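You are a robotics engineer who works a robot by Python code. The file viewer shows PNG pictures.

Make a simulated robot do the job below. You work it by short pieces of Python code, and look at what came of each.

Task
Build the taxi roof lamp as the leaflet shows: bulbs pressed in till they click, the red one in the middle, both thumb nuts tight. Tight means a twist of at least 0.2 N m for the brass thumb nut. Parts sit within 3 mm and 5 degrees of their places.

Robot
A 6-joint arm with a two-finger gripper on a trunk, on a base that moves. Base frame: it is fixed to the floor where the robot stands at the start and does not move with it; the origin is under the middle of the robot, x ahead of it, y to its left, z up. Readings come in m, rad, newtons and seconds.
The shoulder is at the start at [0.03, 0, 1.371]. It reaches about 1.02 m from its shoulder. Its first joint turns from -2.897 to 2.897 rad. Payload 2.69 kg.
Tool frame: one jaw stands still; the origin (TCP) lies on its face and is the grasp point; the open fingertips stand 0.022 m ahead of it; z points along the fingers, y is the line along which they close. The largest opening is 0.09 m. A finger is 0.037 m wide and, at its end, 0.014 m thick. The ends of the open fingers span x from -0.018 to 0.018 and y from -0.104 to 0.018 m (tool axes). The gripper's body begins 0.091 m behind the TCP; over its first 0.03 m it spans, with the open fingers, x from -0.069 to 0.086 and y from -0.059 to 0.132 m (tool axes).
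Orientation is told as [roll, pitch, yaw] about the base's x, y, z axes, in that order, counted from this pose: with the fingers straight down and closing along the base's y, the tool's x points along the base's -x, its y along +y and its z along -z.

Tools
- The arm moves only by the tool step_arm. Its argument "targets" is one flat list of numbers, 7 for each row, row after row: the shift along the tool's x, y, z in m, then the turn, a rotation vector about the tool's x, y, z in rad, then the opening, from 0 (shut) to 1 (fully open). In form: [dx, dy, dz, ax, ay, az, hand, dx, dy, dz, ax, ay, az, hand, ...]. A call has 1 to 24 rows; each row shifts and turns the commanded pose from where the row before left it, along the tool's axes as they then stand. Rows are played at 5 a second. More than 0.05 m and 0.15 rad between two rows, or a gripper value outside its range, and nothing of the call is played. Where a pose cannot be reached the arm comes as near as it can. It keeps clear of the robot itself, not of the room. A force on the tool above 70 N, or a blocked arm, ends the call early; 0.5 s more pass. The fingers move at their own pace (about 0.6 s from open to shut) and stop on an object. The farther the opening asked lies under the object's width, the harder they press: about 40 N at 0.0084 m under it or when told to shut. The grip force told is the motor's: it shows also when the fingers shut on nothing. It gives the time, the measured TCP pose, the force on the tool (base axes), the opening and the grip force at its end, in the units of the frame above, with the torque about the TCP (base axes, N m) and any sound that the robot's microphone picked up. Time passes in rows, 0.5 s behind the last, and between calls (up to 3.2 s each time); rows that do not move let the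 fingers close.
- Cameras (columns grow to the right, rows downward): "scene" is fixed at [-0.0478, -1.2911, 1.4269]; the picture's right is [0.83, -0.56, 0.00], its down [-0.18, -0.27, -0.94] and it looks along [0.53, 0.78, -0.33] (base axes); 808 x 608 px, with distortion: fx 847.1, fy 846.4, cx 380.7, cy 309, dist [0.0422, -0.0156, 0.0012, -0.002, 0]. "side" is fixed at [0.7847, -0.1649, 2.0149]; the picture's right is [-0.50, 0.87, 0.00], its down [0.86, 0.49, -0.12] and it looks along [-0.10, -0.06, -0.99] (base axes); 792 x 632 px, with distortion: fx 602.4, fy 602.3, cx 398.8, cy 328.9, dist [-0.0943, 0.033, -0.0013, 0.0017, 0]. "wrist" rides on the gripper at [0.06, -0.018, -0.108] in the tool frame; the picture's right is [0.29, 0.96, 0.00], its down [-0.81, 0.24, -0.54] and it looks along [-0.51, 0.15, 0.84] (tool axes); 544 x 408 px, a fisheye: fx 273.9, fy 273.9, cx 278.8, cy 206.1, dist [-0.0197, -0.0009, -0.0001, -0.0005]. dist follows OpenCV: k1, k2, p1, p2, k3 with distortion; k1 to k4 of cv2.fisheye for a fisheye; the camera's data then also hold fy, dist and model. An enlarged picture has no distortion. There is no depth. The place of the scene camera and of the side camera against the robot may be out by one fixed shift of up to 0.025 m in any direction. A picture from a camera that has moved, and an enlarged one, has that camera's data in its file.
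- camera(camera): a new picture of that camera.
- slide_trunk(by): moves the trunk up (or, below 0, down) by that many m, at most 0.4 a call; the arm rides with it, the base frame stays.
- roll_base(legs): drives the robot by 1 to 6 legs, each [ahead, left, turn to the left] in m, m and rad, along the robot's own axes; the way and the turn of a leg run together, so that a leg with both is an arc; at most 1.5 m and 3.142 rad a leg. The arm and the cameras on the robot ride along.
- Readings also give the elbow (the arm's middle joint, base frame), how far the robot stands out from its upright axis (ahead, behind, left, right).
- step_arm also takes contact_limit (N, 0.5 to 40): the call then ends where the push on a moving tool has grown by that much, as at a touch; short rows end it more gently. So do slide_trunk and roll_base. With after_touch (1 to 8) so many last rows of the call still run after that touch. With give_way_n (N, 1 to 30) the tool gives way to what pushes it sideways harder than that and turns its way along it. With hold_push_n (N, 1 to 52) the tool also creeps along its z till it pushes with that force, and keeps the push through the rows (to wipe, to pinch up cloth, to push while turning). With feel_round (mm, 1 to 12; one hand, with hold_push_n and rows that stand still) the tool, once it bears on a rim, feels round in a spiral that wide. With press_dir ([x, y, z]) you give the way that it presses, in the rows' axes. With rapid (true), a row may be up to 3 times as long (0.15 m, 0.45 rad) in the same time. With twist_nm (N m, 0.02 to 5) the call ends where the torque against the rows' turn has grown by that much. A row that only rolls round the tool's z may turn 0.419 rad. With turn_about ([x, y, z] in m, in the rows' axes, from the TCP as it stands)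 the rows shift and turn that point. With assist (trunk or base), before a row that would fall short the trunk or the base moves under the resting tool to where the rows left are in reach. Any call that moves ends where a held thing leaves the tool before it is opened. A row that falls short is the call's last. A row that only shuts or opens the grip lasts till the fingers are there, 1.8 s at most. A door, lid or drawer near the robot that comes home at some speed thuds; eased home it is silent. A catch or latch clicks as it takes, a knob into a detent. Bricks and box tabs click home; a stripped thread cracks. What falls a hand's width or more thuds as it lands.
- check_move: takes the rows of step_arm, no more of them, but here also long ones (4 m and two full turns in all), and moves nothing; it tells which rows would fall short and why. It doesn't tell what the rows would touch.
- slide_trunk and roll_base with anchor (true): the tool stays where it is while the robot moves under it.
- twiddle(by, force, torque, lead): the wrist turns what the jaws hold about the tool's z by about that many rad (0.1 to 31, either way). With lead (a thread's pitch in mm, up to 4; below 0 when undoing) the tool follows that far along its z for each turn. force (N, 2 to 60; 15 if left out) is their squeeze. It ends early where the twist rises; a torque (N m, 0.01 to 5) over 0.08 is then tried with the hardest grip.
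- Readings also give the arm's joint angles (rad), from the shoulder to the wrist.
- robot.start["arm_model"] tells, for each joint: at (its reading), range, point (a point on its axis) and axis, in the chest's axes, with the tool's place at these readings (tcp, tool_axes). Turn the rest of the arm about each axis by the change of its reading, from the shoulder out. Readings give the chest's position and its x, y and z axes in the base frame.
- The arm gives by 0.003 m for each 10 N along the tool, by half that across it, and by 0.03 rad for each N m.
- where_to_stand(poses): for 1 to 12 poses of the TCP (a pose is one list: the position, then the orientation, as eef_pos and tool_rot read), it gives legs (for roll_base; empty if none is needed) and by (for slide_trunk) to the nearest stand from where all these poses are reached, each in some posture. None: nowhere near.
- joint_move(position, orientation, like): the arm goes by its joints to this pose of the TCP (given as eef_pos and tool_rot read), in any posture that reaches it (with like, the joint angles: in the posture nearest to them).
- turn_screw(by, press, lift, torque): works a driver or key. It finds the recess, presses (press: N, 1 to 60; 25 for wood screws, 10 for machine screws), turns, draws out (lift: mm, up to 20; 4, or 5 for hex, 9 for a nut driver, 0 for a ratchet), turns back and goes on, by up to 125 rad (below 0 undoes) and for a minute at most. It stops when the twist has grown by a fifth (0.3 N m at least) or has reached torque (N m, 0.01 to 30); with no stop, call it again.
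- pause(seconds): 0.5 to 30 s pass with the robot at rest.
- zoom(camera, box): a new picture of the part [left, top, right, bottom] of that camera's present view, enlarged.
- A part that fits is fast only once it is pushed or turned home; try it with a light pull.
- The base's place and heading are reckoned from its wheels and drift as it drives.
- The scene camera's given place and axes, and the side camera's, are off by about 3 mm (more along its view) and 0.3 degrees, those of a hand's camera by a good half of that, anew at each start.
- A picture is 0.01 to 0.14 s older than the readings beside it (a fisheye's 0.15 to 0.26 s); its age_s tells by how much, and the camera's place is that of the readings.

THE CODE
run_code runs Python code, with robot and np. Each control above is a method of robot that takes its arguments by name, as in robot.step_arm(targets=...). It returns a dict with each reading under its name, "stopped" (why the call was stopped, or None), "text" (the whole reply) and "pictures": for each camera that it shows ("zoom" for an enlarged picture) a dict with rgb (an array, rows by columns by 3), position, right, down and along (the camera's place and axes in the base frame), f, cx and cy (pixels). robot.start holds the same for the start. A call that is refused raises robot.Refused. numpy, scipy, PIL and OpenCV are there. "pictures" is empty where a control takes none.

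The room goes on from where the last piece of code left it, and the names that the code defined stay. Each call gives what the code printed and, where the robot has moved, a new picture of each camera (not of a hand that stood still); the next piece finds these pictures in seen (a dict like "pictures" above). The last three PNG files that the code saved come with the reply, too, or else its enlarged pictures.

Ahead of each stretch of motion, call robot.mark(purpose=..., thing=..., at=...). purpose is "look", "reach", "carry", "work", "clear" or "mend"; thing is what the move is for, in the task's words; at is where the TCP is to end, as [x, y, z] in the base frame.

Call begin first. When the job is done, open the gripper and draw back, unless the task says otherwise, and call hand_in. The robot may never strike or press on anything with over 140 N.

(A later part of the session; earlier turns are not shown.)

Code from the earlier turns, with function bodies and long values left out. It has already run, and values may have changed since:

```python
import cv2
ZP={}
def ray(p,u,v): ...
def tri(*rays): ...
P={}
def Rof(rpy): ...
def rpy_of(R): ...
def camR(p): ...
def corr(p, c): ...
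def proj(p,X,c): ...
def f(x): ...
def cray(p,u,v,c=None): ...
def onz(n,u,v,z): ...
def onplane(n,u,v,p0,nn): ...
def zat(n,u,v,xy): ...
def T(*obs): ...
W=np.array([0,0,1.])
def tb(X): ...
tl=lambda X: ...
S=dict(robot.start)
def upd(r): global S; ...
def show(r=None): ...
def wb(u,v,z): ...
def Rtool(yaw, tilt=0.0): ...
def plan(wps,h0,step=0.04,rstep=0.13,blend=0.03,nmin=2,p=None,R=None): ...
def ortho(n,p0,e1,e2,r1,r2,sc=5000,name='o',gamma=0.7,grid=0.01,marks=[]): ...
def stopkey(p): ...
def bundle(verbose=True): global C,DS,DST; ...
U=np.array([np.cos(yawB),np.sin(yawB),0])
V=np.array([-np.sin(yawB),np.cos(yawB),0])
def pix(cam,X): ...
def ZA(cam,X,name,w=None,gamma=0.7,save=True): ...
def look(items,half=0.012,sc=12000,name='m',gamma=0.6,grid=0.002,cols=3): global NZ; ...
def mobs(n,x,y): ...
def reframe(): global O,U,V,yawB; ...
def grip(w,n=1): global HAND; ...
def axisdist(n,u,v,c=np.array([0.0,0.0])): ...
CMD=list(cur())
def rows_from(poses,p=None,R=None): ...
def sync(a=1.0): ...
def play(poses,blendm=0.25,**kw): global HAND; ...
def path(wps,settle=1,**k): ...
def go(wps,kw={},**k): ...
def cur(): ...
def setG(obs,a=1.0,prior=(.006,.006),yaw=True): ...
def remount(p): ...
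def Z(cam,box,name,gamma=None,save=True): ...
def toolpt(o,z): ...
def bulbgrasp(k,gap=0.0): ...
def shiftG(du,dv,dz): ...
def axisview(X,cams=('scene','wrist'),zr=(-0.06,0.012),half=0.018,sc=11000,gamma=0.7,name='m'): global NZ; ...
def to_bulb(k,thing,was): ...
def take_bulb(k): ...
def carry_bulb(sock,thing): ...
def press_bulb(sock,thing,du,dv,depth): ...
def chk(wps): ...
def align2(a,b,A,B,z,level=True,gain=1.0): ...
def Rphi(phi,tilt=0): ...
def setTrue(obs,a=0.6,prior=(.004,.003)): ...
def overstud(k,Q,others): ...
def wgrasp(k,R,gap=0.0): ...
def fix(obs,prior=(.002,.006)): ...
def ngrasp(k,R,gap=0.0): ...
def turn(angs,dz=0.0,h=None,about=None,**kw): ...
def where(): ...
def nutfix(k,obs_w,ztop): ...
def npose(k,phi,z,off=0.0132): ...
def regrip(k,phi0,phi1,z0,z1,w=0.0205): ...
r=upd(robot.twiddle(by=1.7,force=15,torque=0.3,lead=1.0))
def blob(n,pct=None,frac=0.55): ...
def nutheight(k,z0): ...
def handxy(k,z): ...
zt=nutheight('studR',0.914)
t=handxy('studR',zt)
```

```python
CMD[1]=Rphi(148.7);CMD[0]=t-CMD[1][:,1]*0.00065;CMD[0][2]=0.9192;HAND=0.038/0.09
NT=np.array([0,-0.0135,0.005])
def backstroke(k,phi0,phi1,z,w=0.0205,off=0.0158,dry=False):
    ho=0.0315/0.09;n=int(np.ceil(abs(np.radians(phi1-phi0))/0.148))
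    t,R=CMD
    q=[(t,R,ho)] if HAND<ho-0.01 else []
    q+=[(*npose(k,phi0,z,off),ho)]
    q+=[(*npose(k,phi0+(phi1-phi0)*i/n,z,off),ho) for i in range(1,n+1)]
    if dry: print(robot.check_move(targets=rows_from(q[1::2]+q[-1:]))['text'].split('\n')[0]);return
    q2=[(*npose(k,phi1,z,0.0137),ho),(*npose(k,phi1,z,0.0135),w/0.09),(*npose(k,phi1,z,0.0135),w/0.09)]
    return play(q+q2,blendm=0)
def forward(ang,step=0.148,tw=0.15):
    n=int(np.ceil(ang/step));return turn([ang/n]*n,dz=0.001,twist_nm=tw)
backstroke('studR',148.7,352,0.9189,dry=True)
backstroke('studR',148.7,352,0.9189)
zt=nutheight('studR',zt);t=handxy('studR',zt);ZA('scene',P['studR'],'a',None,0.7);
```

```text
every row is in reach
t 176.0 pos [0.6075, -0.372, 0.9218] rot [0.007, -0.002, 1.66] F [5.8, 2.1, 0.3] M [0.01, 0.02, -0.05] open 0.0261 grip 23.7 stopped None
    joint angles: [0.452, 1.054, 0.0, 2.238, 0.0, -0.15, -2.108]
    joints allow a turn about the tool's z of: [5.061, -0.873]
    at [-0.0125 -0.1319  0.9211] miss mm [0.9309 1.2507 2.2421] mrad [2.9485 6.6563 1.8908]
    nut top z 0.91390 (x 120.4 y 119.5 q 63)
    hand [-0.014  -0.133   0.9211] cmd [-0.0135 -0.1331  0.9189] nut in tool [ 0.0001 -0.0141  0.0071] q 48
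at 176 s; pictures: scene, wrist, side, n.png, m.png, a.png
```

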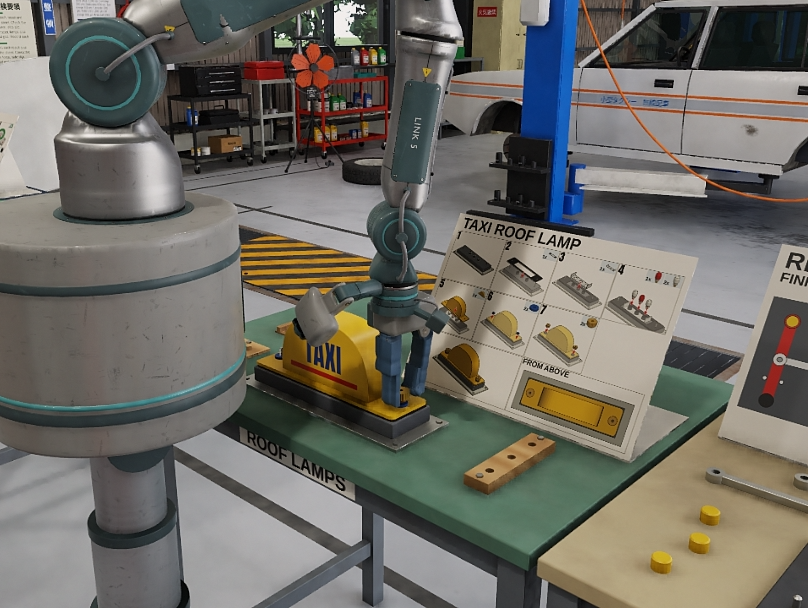

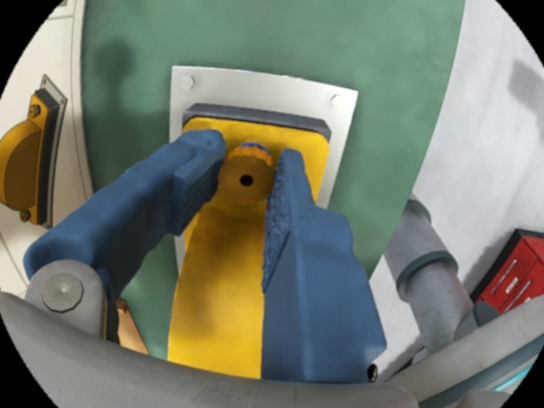

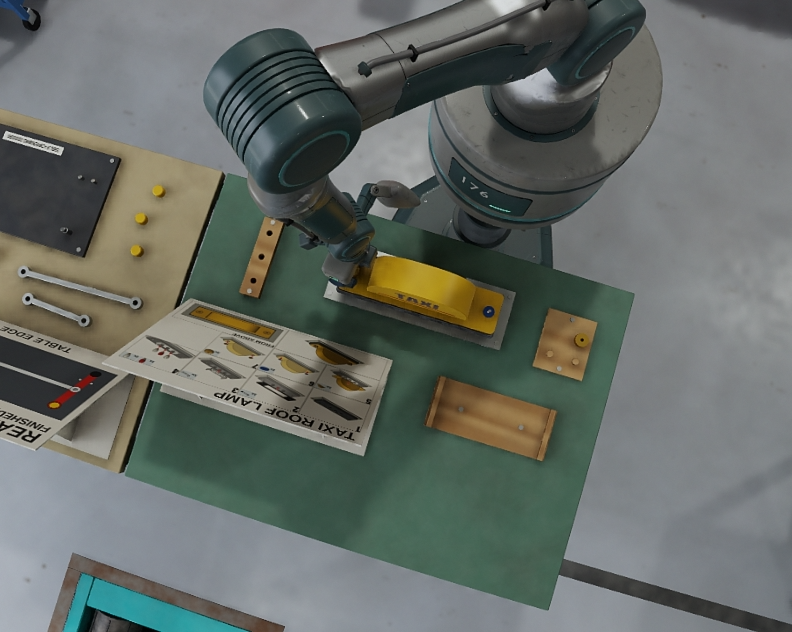

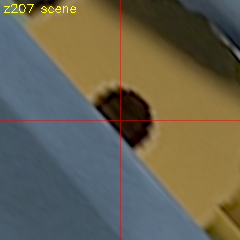

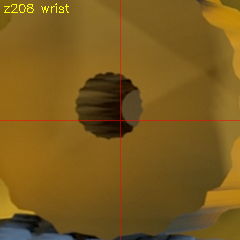

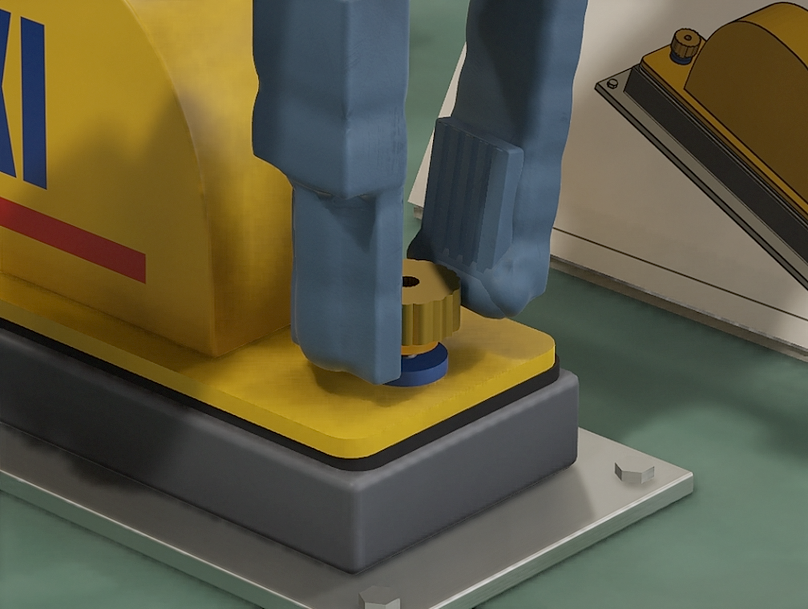

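```python
def recal(k,z,a=0.8):
    t=handxy(k,z);F=np.array(S.get('mean force',S['ft_force']))
    c=t-F*[0.00015,0.00015,0.0003];CMD[0]=CMD[0]+(c-CMD[0])*[a,a,0.6]
def forward(k,phi0,phi1,step=0.148,tw=0.15,settle=0):
    ang=np.radians(phi0-phi1);n=int(np.ceil(ang/step));off=S['opening']/2+0.00105;z=CMD[0][2]
    q=[(*npose(k,phi0+(phi1-phi0)*i/n,z-0.001*ang*i/n/(2*np.pi),off),HAND) for i in range(1,n+1)]
    r=play(q+q[-1:]*settle,blendm=0,twist_nm=tw)
    t,R=cur();M=np.array(r['torque'])+np.cross(R[:,1]*off,r['ft_force']);print('    twist about nut %.3f'%M[2]);return r
recal('studR',zt)
forward('studR',352,150)
zt=nutheight('studR',zt-0.0005)
```

```text
hand [-0.014  -0.133   0.9211] cmd [-0.0135 -0.1331  0.9189] nut in tool [ 0.0001 -0.0141  0.0071] q 48
t 182.0 pos [0.6321, -0.3747, 0.9195] rot [-0.003, 0.002, -1.862] F [-2.9, -5.1, -0.6] M [-0.05, -0.05, 0.14] open 0.0257 grip 22.9 stopped None
    joint angles: [0.429, 1.056, 0.0, 2.171, -0.014, -0.084, 1.449]
    joints allow a turn about the tool's z of: [1.571, -4.538]
    at [ 0.0108 -0.1401  0.9188] miss mm [-1.287   2.0137 -0.788 ] mrad [3.2277 1.6069 5.4519]
    twist about nut 0.059
    nut top z 0.91333 (x 120.6 y 121.6 q 88)
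at 182 s; pictures: scene, wrist, side, m.png, n.png
```

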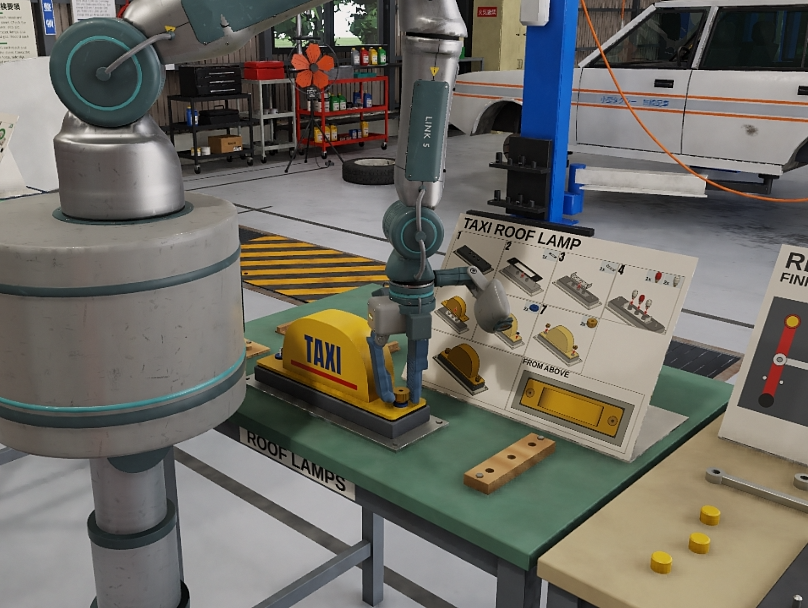

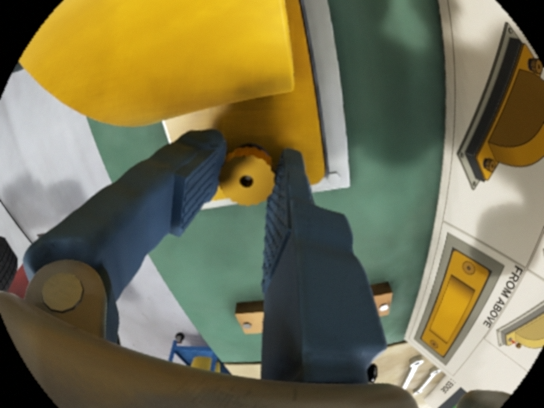

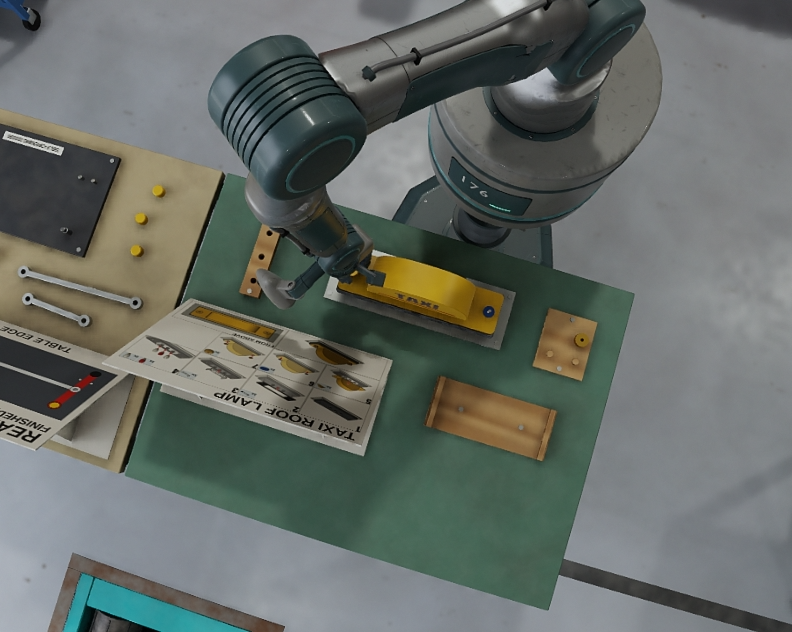

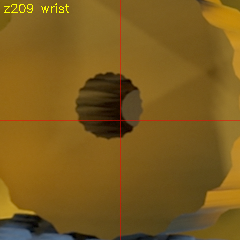

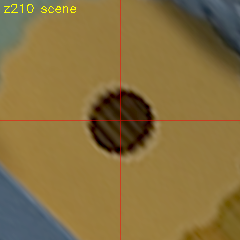

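```python
CMD[0]=CMD[0]+U*0.0005+V*0.0004
for i in range(3):
    r=backstroke('studR',150,352,zt+0.0052)
    if r['stopped']: break
    recal('studR',zt,0.35)
    r=forward('studR',352,150)
    if r['stopped']: where();break
    zt=nutheight('studR',zt-0.0005)
axisview(P['studR'],zr=(-0.035,0.025),name='n')
```

```text
t 190.1 pos [0.6077, -0.3734, 0.9184] rot [0.005, 0.0, 1.663] F [3.9, -0.2, -0.4] M [0.01, 0.04, 0.0] open 0.0242 grip 15.8 stopped None
    joint angles: [0.452, 1.059, 0.0, 2.232, 0.019, -0.148, -2.131]
    joints allow a turn about the tool's z of: [5.061, -0.873]
    at [-0.0126 -0.1333  0.9177] miss mm [ 0.8108 -0.1584 -0.7861] mrad [0.6838 4.953  4.8838]
    hand [-0.0133 -0.1339  0.9177] cmd [-0.0135 -0.1331  0.9185] nut in tool [-0.0006 -0.0133  0.0043] q 47
t 195.5 pos [0.6321, -0.375, 0.9178] rot [0.0, 0.003, -1.873] F [2.4, 7.3, 0.4] M [0.02, -0.08, -0.06] open 0.0242 grip 15.7 stopped None
    joint angles: [0.431, 1.059, 0.0, 2.175, -0.033, -0.094, 1.477]
    joints allow a turn about the tool's z of: [1.571, -4.538]
    at [ 0.0108 -0.1404  0.9171] miss mm [-0.5317  1.2464 -0.4253] mrad [ 2.5939 -1.5072 -5.5511]
    twist about nut 0.041
    nut top z 0.91281 (x 120.2 y 120.3 q 90)
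t 203.4 pos [0.6069, -0.3726, 0.9187] rot [0.001, 0.0, 1.663] F [2.2, 0.6, 0.3] M [0.01, 0.02, 0.0] open 0.0262 grip 23.6 stopped None
    joint angles: [0.454, 1.059, 0.0, 2.236, -0.01, -0.155, -2.103]
    joints allow a turn about the tool's z of: [5.061, -0.873]
    at [-0.0132 -0.1323  0.918 ] miss mm [0.2113 0.8011 0.0296] mrad [0.1368 0.9906 4.8839]
    hand [-0.0141 -0.1328  0.918 ] cmd [-0.0135 -0.1331  0.918 ] nut in tool [ 0.0003 -0.0142  0.0052] q 46
t 208.7 pos [0.6321, -0.3755, 0.9176] rot [-0.005, 0.003, -1.87] F [-2.9, 0.9, 0.7] M [-0.02, -0.07, 0.02] open 0.0262 grip 23.3 stopped None
    joint angles: [0.431, 1.059, 0.0, 2.168, -0.038, -0.084, 1.478]
    joints allow a turn about the tool's z of: [1.571, -4.538]
    at [ 0.0107 -0.1408  0.9169] miss mm [-1.5103  1.2592 -0.473 ] mrad [ 5.1017  2.8236 -2.5436]
    twist about nut 0.020
    nut top z 0.91224 (x 121.0 y 121.2 q 84)
t 215.8 pos [0.6074, -0.3742, 0.9181] rot [0.005, -0.002, 1.663] F [2.1, 0.5, 0.6] M [-0.05, 0.01, -0.05] open 0.0246 grip 15.6 stopped None
    joint angles: [0.456, 1.058, 0.0, 2.231, 0.007, -0.145, -2.122]
    joints allow a turn about the tool's z of: [5.061, -0.873]
    at [-0.0131 -0.134   0.9174] miss mm [ 0.3385 -0.8704  0.0021] mrad [2.665  4.6795 4.8888]
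    hand [-0.0133 -0.1338  0.9174] cmd [-0.0135 -0.1331  0.9174] nut in tool [-0.0006 -0.0133  0.0051] q 44
t 221.0 pos [0.6319, -0.3734, 0.9182] rot [-0.004, 0.003, -1.866] F [-1.2, 5.6, -0.3] M [0.08, 0.05, -0.05] open 0.0246 grip 15.5 stopped None
    joint angles: [0.429, 1.059, 0.0, 2.171, -0.047, -0.087, 1.485]
    joints allow a turn about the tool's z of: [1.571, -4.538]
    at [ 0.0109 -0.1387  0.9175] miss mm [-0.5398  2.9504  0.7699] mrad [4.5966 1.9674 1.4549]
    twist about nut 0.017
    nut top z 0.91167 (x 120.8 y 121.5 q 84)
{'scene': (np.float64(0.663201698287513), np.float64(-0.7484407173507855)), 'wrist': (np.float64(-0.9033448699659888), np.float64(0.428914963490586))}
at 221 s; pictures: scene, wrist, side, m.png, n.png
```

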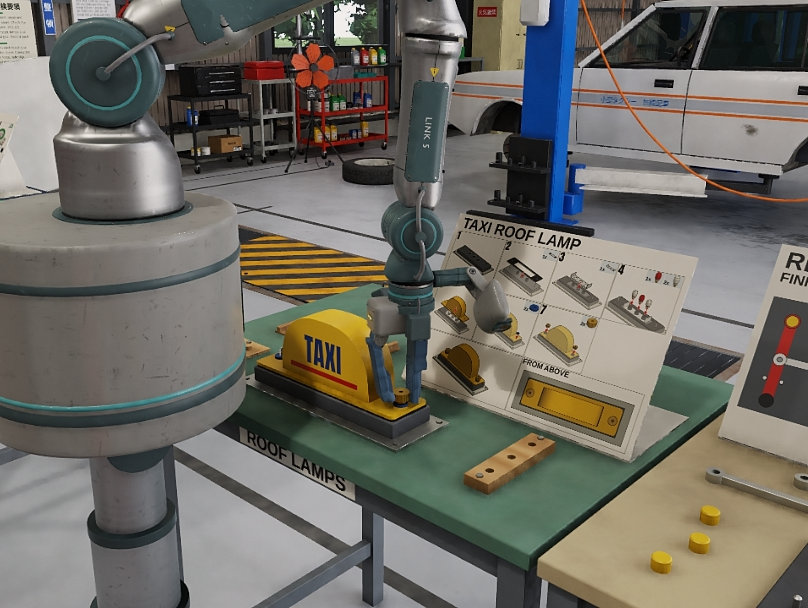

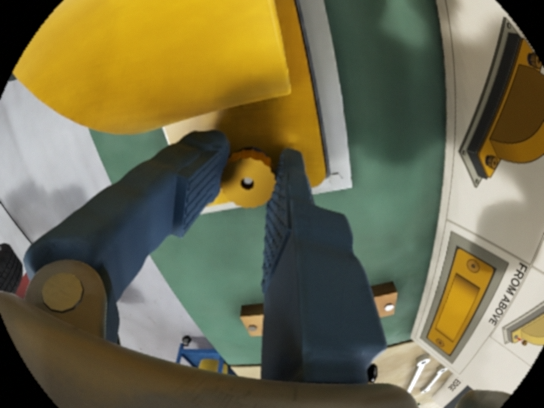

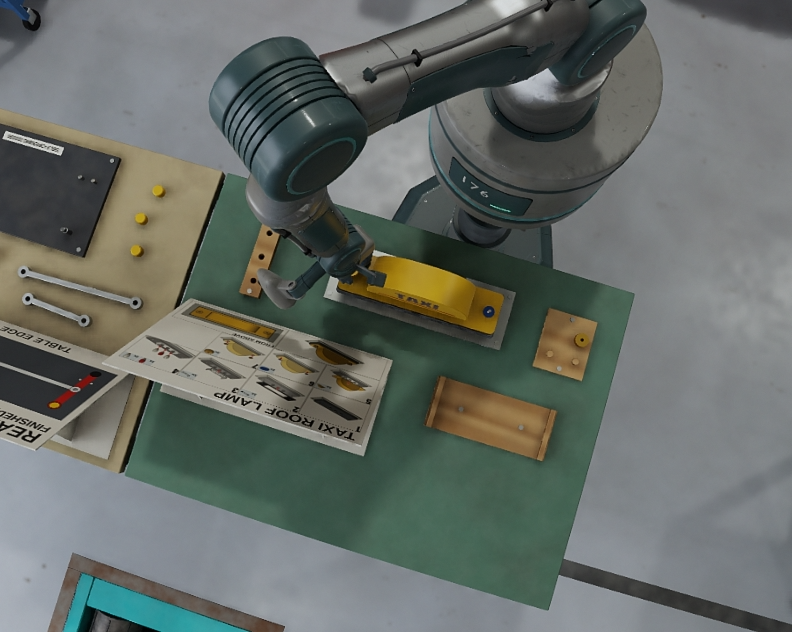

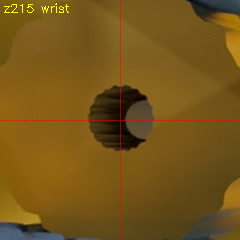

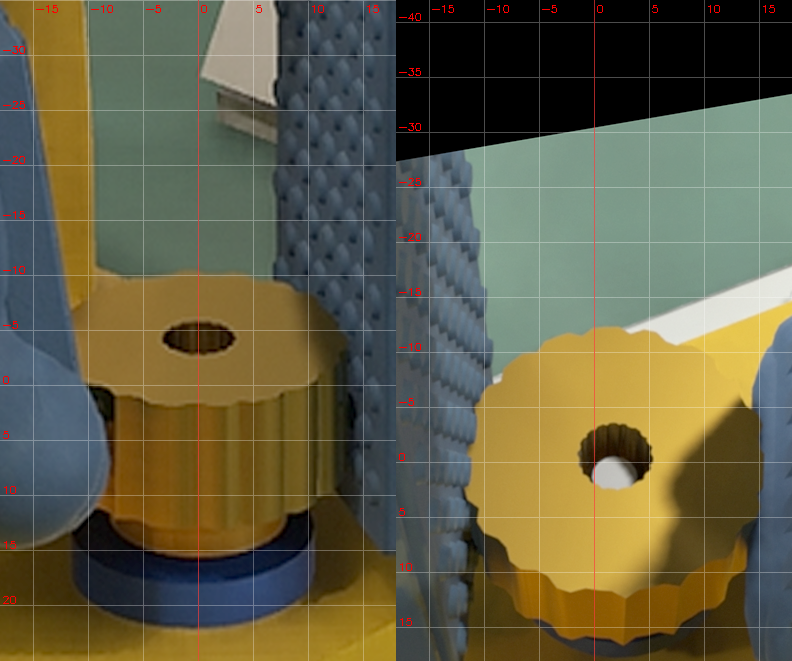

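```python
r=backstroke('studR',150,352,zt+0.0052);recal('studR',zt,0.35)
r=forward('studR',352,150)
zt=nutheight('studR',zt-0.0005)
if not r['stopped']:
    r=backstroke('studR',150,352,zt+0.0052,w=0.0185);recal('studR',zt,0.35)
    r=forward('studR',352,150,step=0.085,tw=0.17)
where()
axisview(P['studR'],zr=(-0.035,0.025),name='n')
```

```text
t 229.0 pos [0.6066, -0.3746, 0.9196] rot [0.006, 0.001, 1.664] F [-0.3, -0.6, -0.8] M [0.01, 0.17, 0.0] open 0.0261 grip 23.8 stopped None
    joint angles: [0.452, 1.058, 0.0, 2.232, 0.023, -0.148, -2.135]
    joints allow a turn about the tool's z of: [5.061, -0.873]
    at [-0.014  -0.1342  0.9189] miss mm [-0.531  -1.0801  2.0771] mrad [-0.1731  6.0803  5.8808]
    hand [-0.014  -0.1339  0.9189] cmd [-0.0135 -0.1331  0.9169] nut in tool [-0.0007 -0.014   0.0072] q 45
t 234.3 pos [0.6321, -0.3757, 0.918] rot [-0.006, 0.002, -1.87] F [-3.8, 5.0, 0.2] M [0.06, 0.0, -0.04] open 0.0261 grip 23.7 stopped None
    joint angles: [0.431, 1.059, 0.0, 2.166, -0.016, -0.079, 1.457]
    joints allow a turn about the tool's z of: [1.571, -4.538]
    at [ 0.0106 -0.141   0.9173] miss mm [-1.512   1.0394 -0.3521] mrad [ 4.7374  4.1901 -2.545 ]
    twist about nut 0.011
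    nut top z 0.91114 (x 119.9 y 120.8 q 83)
t 242.4 pos [0.6074, -0.3749, 0.9168] rot [0.004, -0.002, 1.66] F [0.5, 0.5, 0.8] M [0.0, 0.01, 0.04] open 0.0241 grip 25.5 stopped None
    joint angles: [0.457, 1.063, 0.0, 2.227, -0.016, -0.145, -2.1]
    joints allow a turn about the tool's z of: [5.061, -0.873]
    at [-0.0133 -0.1347  0.9161] miss mm [ 0.181  -1.5524 -0.197 ] mrad [2.5338 3.6851 1.8879]
    hand [-0.0134 -0.1345  0.9161] cmd [-0.0135 -0.1331  0.9163] nut in tool [-0.0013 -0.0133  0.005 ] q 43
t 251.6 pos [0.6316, -0.3728, 0.9174] rot [-0.004, 0.005, -1.865] F [-4.1, 3.6, -0.3] M [0.14, 0.04, 0.14] open 0.0241 grip 25.7 stopped None
    joint angles: [0.429, 1.063, 0.0, 2.169, -0.045, -0.087, 1.484]
    joints allow a turn about the tool's z of: [1.571, -4.538]
    at [ 0.0108 -0.1381  0.9167] miss mm [-0.4806  3.4775  1.2263] mrad [6.3289 0.9718 2.4589]
    twist about nut 0.169
    phi 150.1 nut axis by reading [-0.0009 -0.1313  0.9118] tilt -0.0009796218641913682 0.006327688941697013
{'scene': (np.float64(0.663201698287513), np.float64(-0.7484407173507855)), 'wrist': (np.float64(-0.9067131610962859), np.float64(0.42174784349748723))}
at 252 s; pictures: scene, wrist, side, m.png, n.png
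```

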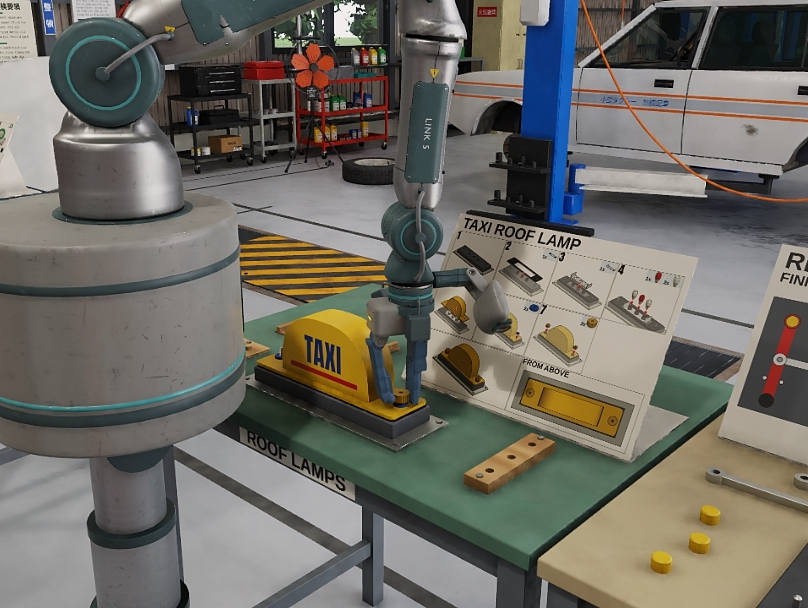

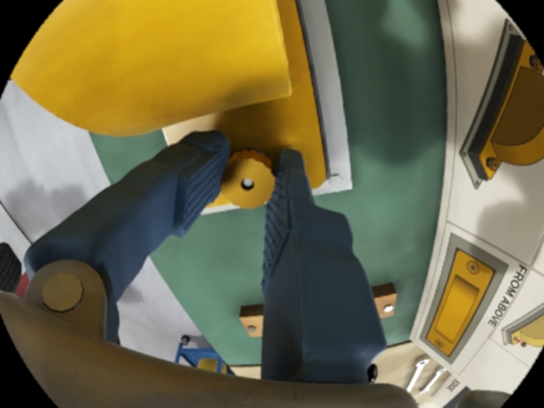

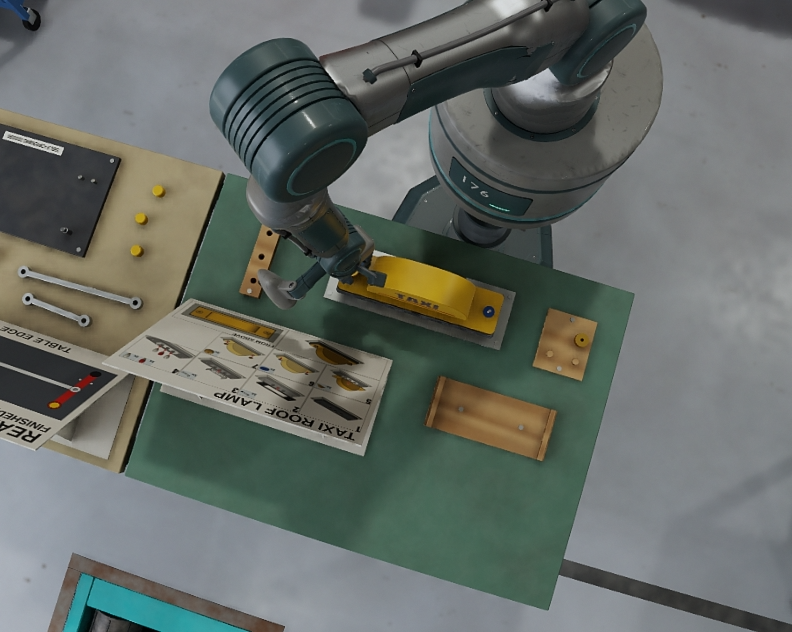

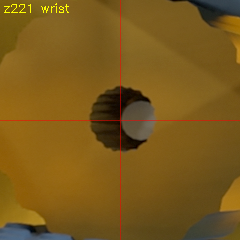

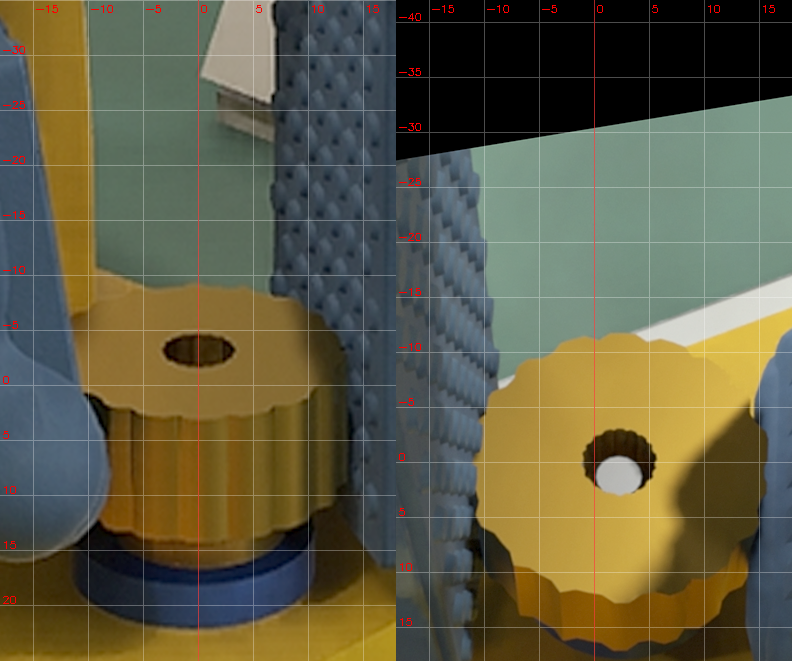

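```python
zt=nutheight('studR',zt-0.0005)
r=forward('studR',150,142,step=0.04,tw=0.25,settle=2)
zt=nutheight('studR',zt);ZA('wrist',P['studR'],'b',220,0.7);
```

```text
nut top z 0.91055 (x 121.5 y 121.2 q 81)
t 252.9 pos [0.6329, -0.374, 0.9157] rot [-0.007, -0.001, -2.003] F [-2.9, 6.7, 0.0] M [-0.01, -0.15, 0.13] open 0.0241 grip 25.8 stopped None
    mean force: [-2.48, 5.45, -0.17]
    joint angles: [0.431, 1.063, 0.0, 2.168, -0.009, -0.086, 1.58]
    joints allow a turn about the tool's z of: [1.571, -4.712]
    at [ 0.0118 -0.1396  0.915 ] miss mm [ 1.538   3.5309 -0.4515] mrad [3.5091 6.1389 4.0718]
    twist about nut 0.193
    nut top z 0.91055 (x 120.0 y 119.9 q 84)
at 253 s; pictures: scene, wrist, side, n.png, b.png
```

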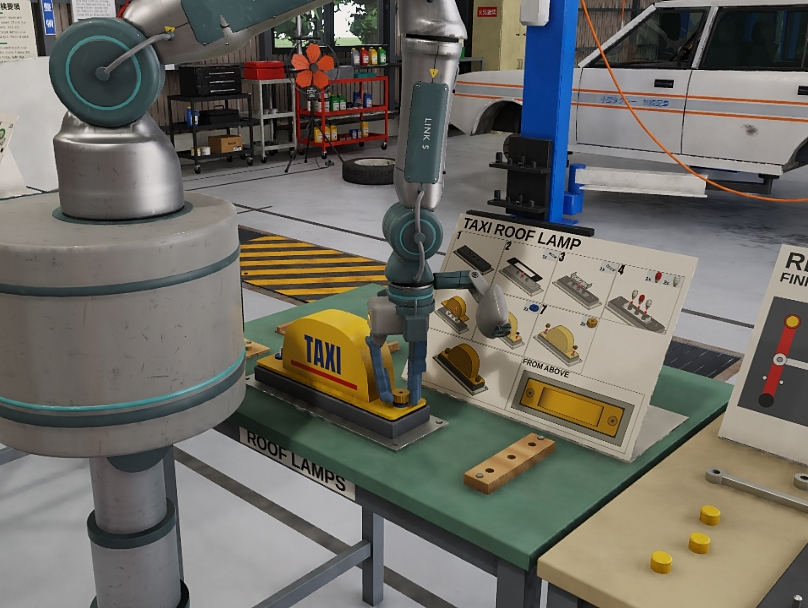

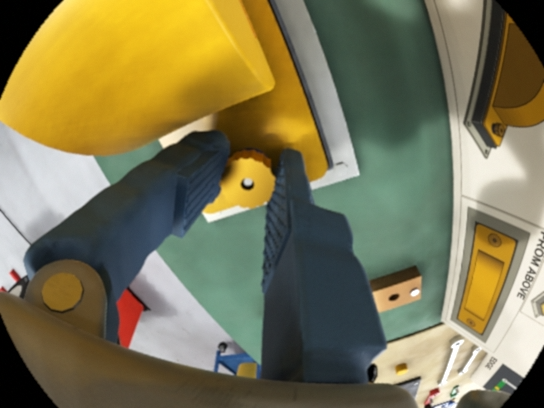

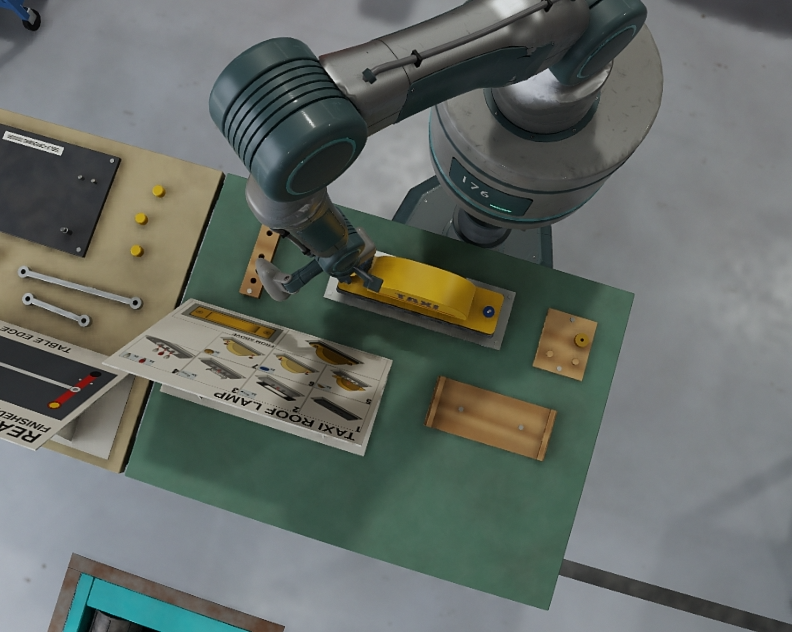

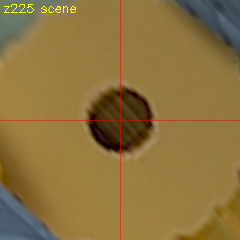

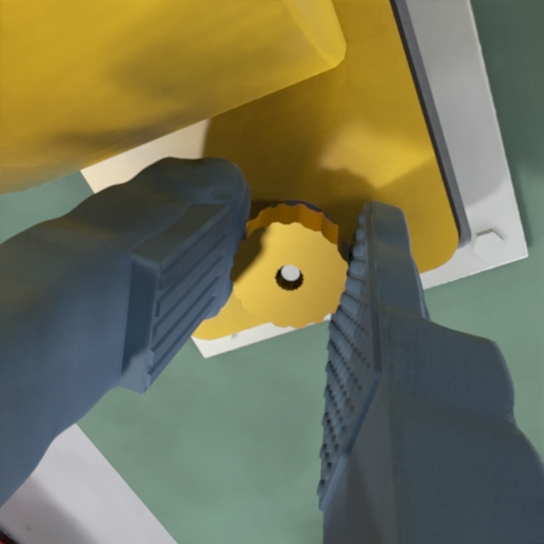

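```python
CMD[0]=CMD[0]-V*0.0009
def backstroke(k,phi0,phi1,z,w=0.0205,off=0.0158):
    ho=0.0315/0.09;h1=0.0285/0.09;n=int(np.ceil(abs(np.radians(phi1-phi0))/0.148))
    t,R=CMD
    q=[(t,R,h1),(*npose(k,phi0,z,0.015),h1)]
    q+=[(*npose(k,phi0+(phi1-phi0)*i/n,z,off),ho) for i in range(1,n+1)]
    q2=[(*npose(k,phi1,z,0.0137),ho),(*npose(k,phi1,z,0.0135),w/0.09),(*npose(k,phi1,z,0.0135),w/0.09)]
    return play(q+q2,blendm=0)
r=backstroke('studR',142,238,zt+0.0052,w=0.017);recal('studR',zt,0.4)
r=forward('studR',238,203,step=0.06,tw=0.36,settle=2)
where();ZA('wrist',P['studR'],'b',220,0.7);
```

```text
t 258.1 pos [0.6239, -0.3592, 0.9188] rot [0.002, 0.002, -0.333] F [-1.6, -8.2, -0.3] M [0.03, 0.02, -0.11] open 0.0241 grip 29.5 stopped None
    joint angles: [0.398, 1.058, 0.0, 2.206, -0.003, -0.124, -0.061]
    joints allow a turn about the tool's z of: [3.142, -2.967]
    at [ 0.0063 -0.1231  0.9181] miss mm [-0.7321  0.4626  2.3873] mrad [ 2.7564  0.6343 -1.4428]
    hand [ 0.0082 -0.1245  0.9181] cmd [ 0.0071 -0.1236  0.9158] nut in tool [ 0.0014 -0.0134  0.0076] q 68
t 260.5 pos [0.6265, -0.3611, 0.918] rot [0.003, 0.006, -0.593] F [0.5, 1.4, -0.1] M [0.09, -0.04, -0.02] open 0.0239 grip 27.6 stopped stopped in row 6: the torque grew by the amount asked; the commanded pose is now the measured one
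    joint angles: [0.405, 1.059, 0.0, 2.196, -0.04, -0.112, 0.23]
    joints allow a turn about the tool's z of: [2.793, -3.316]
    stopped in row 6: the torque grew by the amount asked; the commanded pose is now the measured one
    at [ 0.0084 -0.1255  0.9173] miss mm [-3.531   4.3564  0.1981] mrad [  6.6998   0.7569 349.4141]
    twist about nut -0.015
    phi 223.0 nut axis by reading [-0.0014 -0.1347  0.9123] tilt -0.0019001964436346737 0.006433387170267625
at 261 s; pictures: scene, wrist, side, m.png, b.png
```

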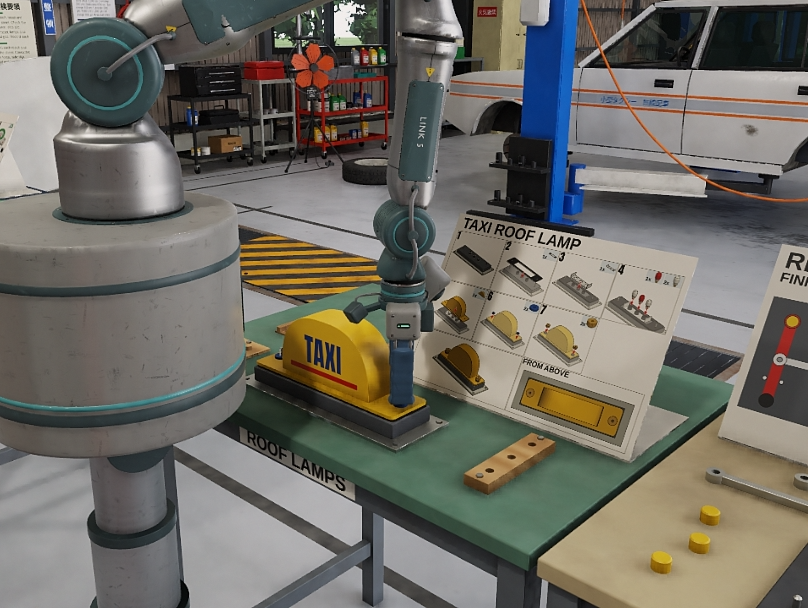

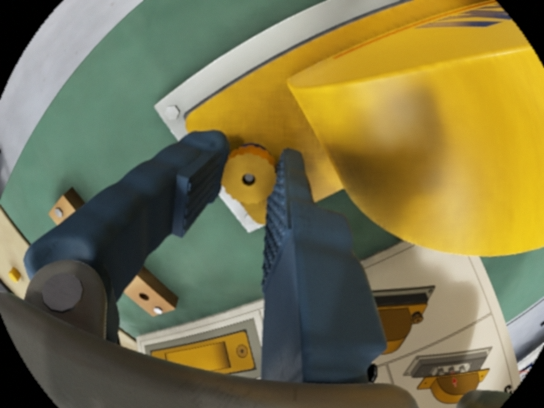

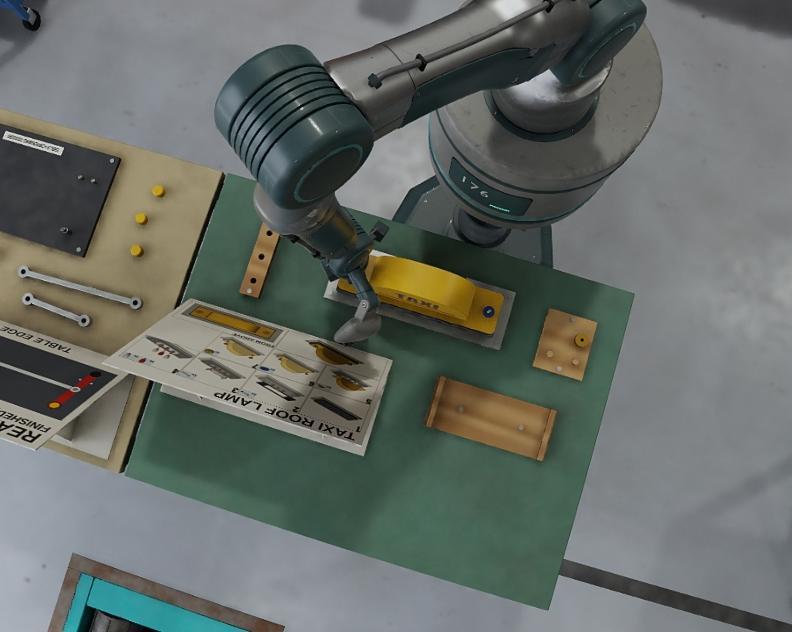

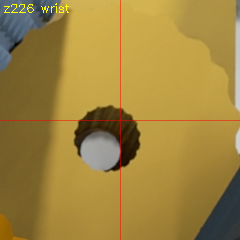

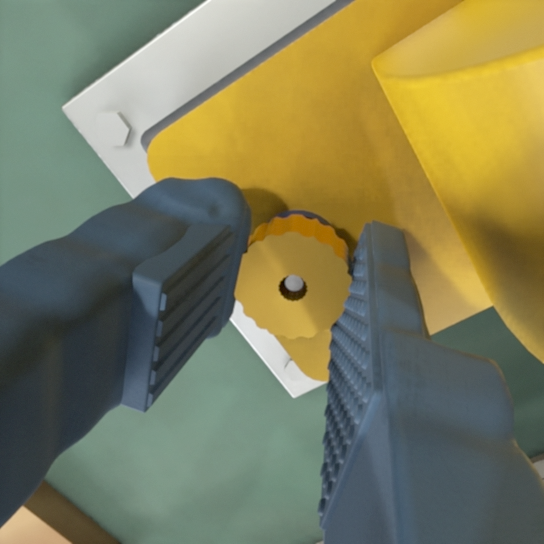

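```python
def twist(r=None):
    r=r or S;t,R=cur();F=np.array(r.get('mean force',r['ft_force']));M=np.array(r['torque'])-np.cross(R@(NT*[1,1,0]),F);print('    twist about nut %.3f'%M[2]);return M[2]
t=handxy('studR',zt);NT=cur()[1].T@(P['studR']*[1,1,0]+W*zt-t)
r=turn([0.05]*4+[0,0],twist_nm=0.55);twist()
ZA('wrist',P['studR'],'b',220,0.7);
```

```text
hand [ 0.0104 -0.1268  0.9173] cmd [ 0.0084 -0.1255  0.9173] nut in tool [ 0.0011 -0.0133  0.0068] q 60
t 263.0 pos [0.6283, -0.3624, 0.9177] rot [0.003, 0.006, -0.782] F [0.4, 0.7, 0.4] M [0.06, -0.07, 0.38] open 0.0246 grip 39.2 stopped None
    mean force: [-0.55, 0.97, 0.93]
    joint angles: [0.407, 1.058, 0.0, 2.192, -0.051, -0.106, 0.428]
    joints allow a turn about the tool's z of: [2.618, -3.491]
    phi 212.2 nut axis by reading [-0.0019 -0.1333  0.9103] tilt -0.0006576747191072196 0.006675828111239324
    twist about nut 0.395
at 263 s; pictures: scene, wrist, side, m.png, b.png
```

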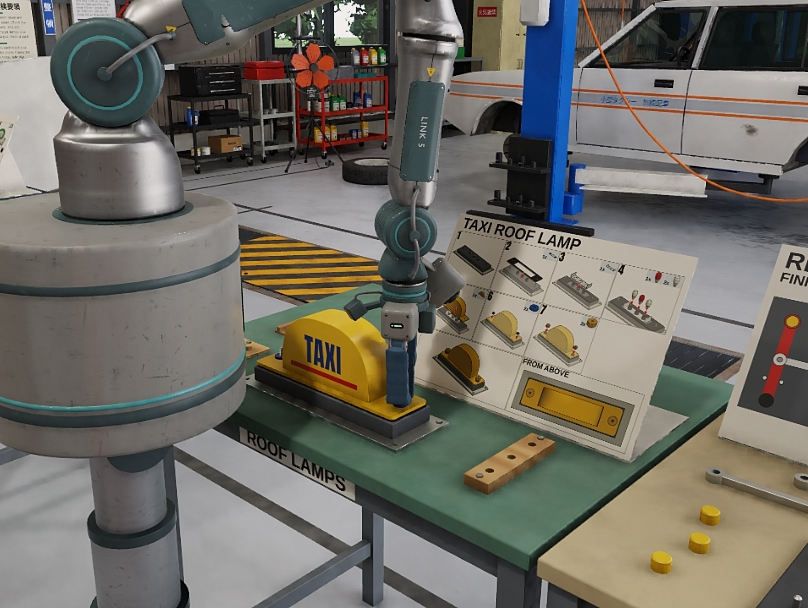

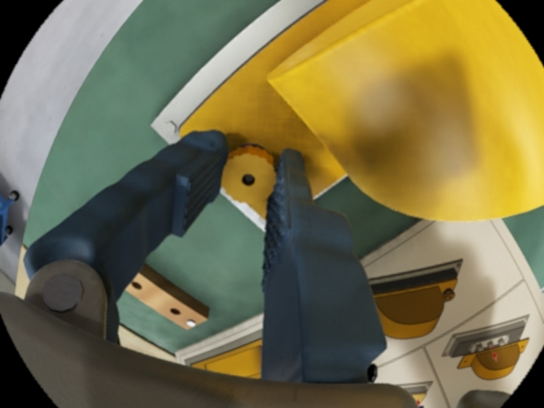

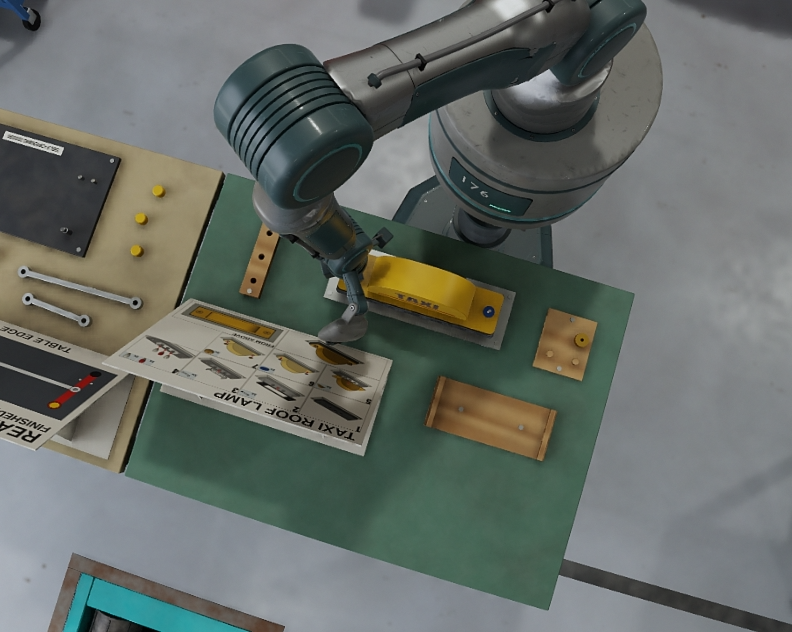

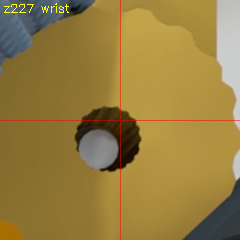

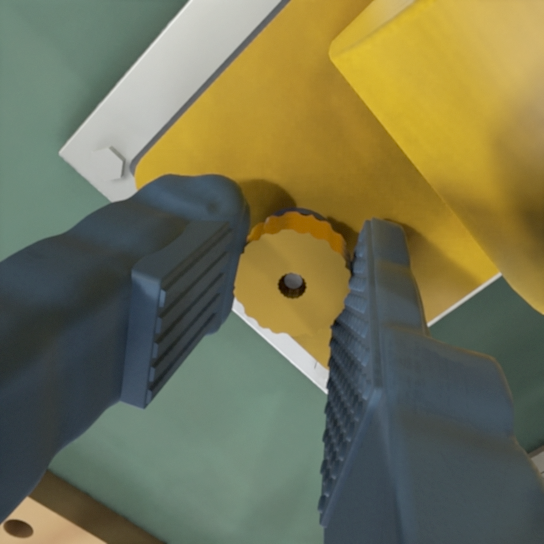

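```python
t=handxy('studR',zt);CMD[0]=t.copy();CMD[1]=Rphi(211.6)
t,R=CMD;h=0.033/0.09;hn=0.037/0.09
robot.mark(purpose='clear',thing='brass thumb nut',at=list(t+W*0.08))
play([(t,R,h),(t+R[:,1]*0.0025,R,h)],blendm=0)
Rn=Rphi(235)
g=ngrasp('nutB',Rn,0.003);t,R=CMD
robot.mark(purpose='reach',thing='brass thumb nut',at=list(ngrasp('nutB',Rn)))
q=path([(t*[1,1,0]+W*1.005,R,h),(wb(0.025,-0.06,1.045),Rphi(215),hn),(wb(0.025,0.11,1.04),Rphi(225),hn),(g*[1,1,0]+W*0.95,Rn,hn),(g+W*0.021,Rn,hn)],step=0.04,rstep=0.145,blend=0.03,settle=2)
print(len(q),robot.check_move(targets=rows_from(q[:24]))['text'].split('\n')[0])
play(q,blendm=0.1)
ks=['nutB','trayBolt','gb1']
print(look([('wrist',P[k]) for k in ks],half=0.015,sc=10000,gamma=0.8));ZA('scene',P['studR'],'a',None,0.6);ZR=nutheight('studR',zt)
```

```text
hand [ 0.0118 -0.1288  0.917 ] cmd [ 0.0099 -0.1278  0.9173] nut in tool [ 0.001  -0.0134  0.0065] q 76
t 264.0 pos [0.6305, -0.3608, 0.9181] rot [0.004, 0.008, -0.792] F [0.0, 0.1, -0.4] M [0.01, 0.01, -0.01] open 0.0332 grip 0.0 stopped None
    joint angles: [0.401, 1.059, 0.0, 2.187, -0.058, -0.103, 0.449]
    joints allow a turn about the tool's z of: [2.618, -3.491]
    at [ 0.0124 -0.1262  0.9174] miss mm [-1.4983  1.3164  0.4   ] mrad [8.9096 0.7864 0.3101]
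20 every row is in reach
t 268.9 pos [0.5162, 0.0914, 0.9019] rot [-0.003, 0.004, -0.378] F [-1.0, 0.3, 0.5] M [0.0, -0.01, 0.0] open 0.0365 grip 0.0 stopped None
    mean force: [0.28, -0.09, -0.05]
    joint angles: [-0.923, 1.103, 0.0, 2.135, -0.021, -0.096, 1.326]
    joints allow a turn about the tool's z of: [1.745, -4.363]
    at [0.0028 0.3402 0.9012] miss mm [-2.6703  0.6557  2.7386] mrad [-0.1779  4.9968  5.9251]
['z229', 'z230', 'z231']
    nut top z 0.91052 (x 120.4 y 120.6 q 67)
at 269 s; pictures: scene, wrist, side, m.png, a.png, n.png
```

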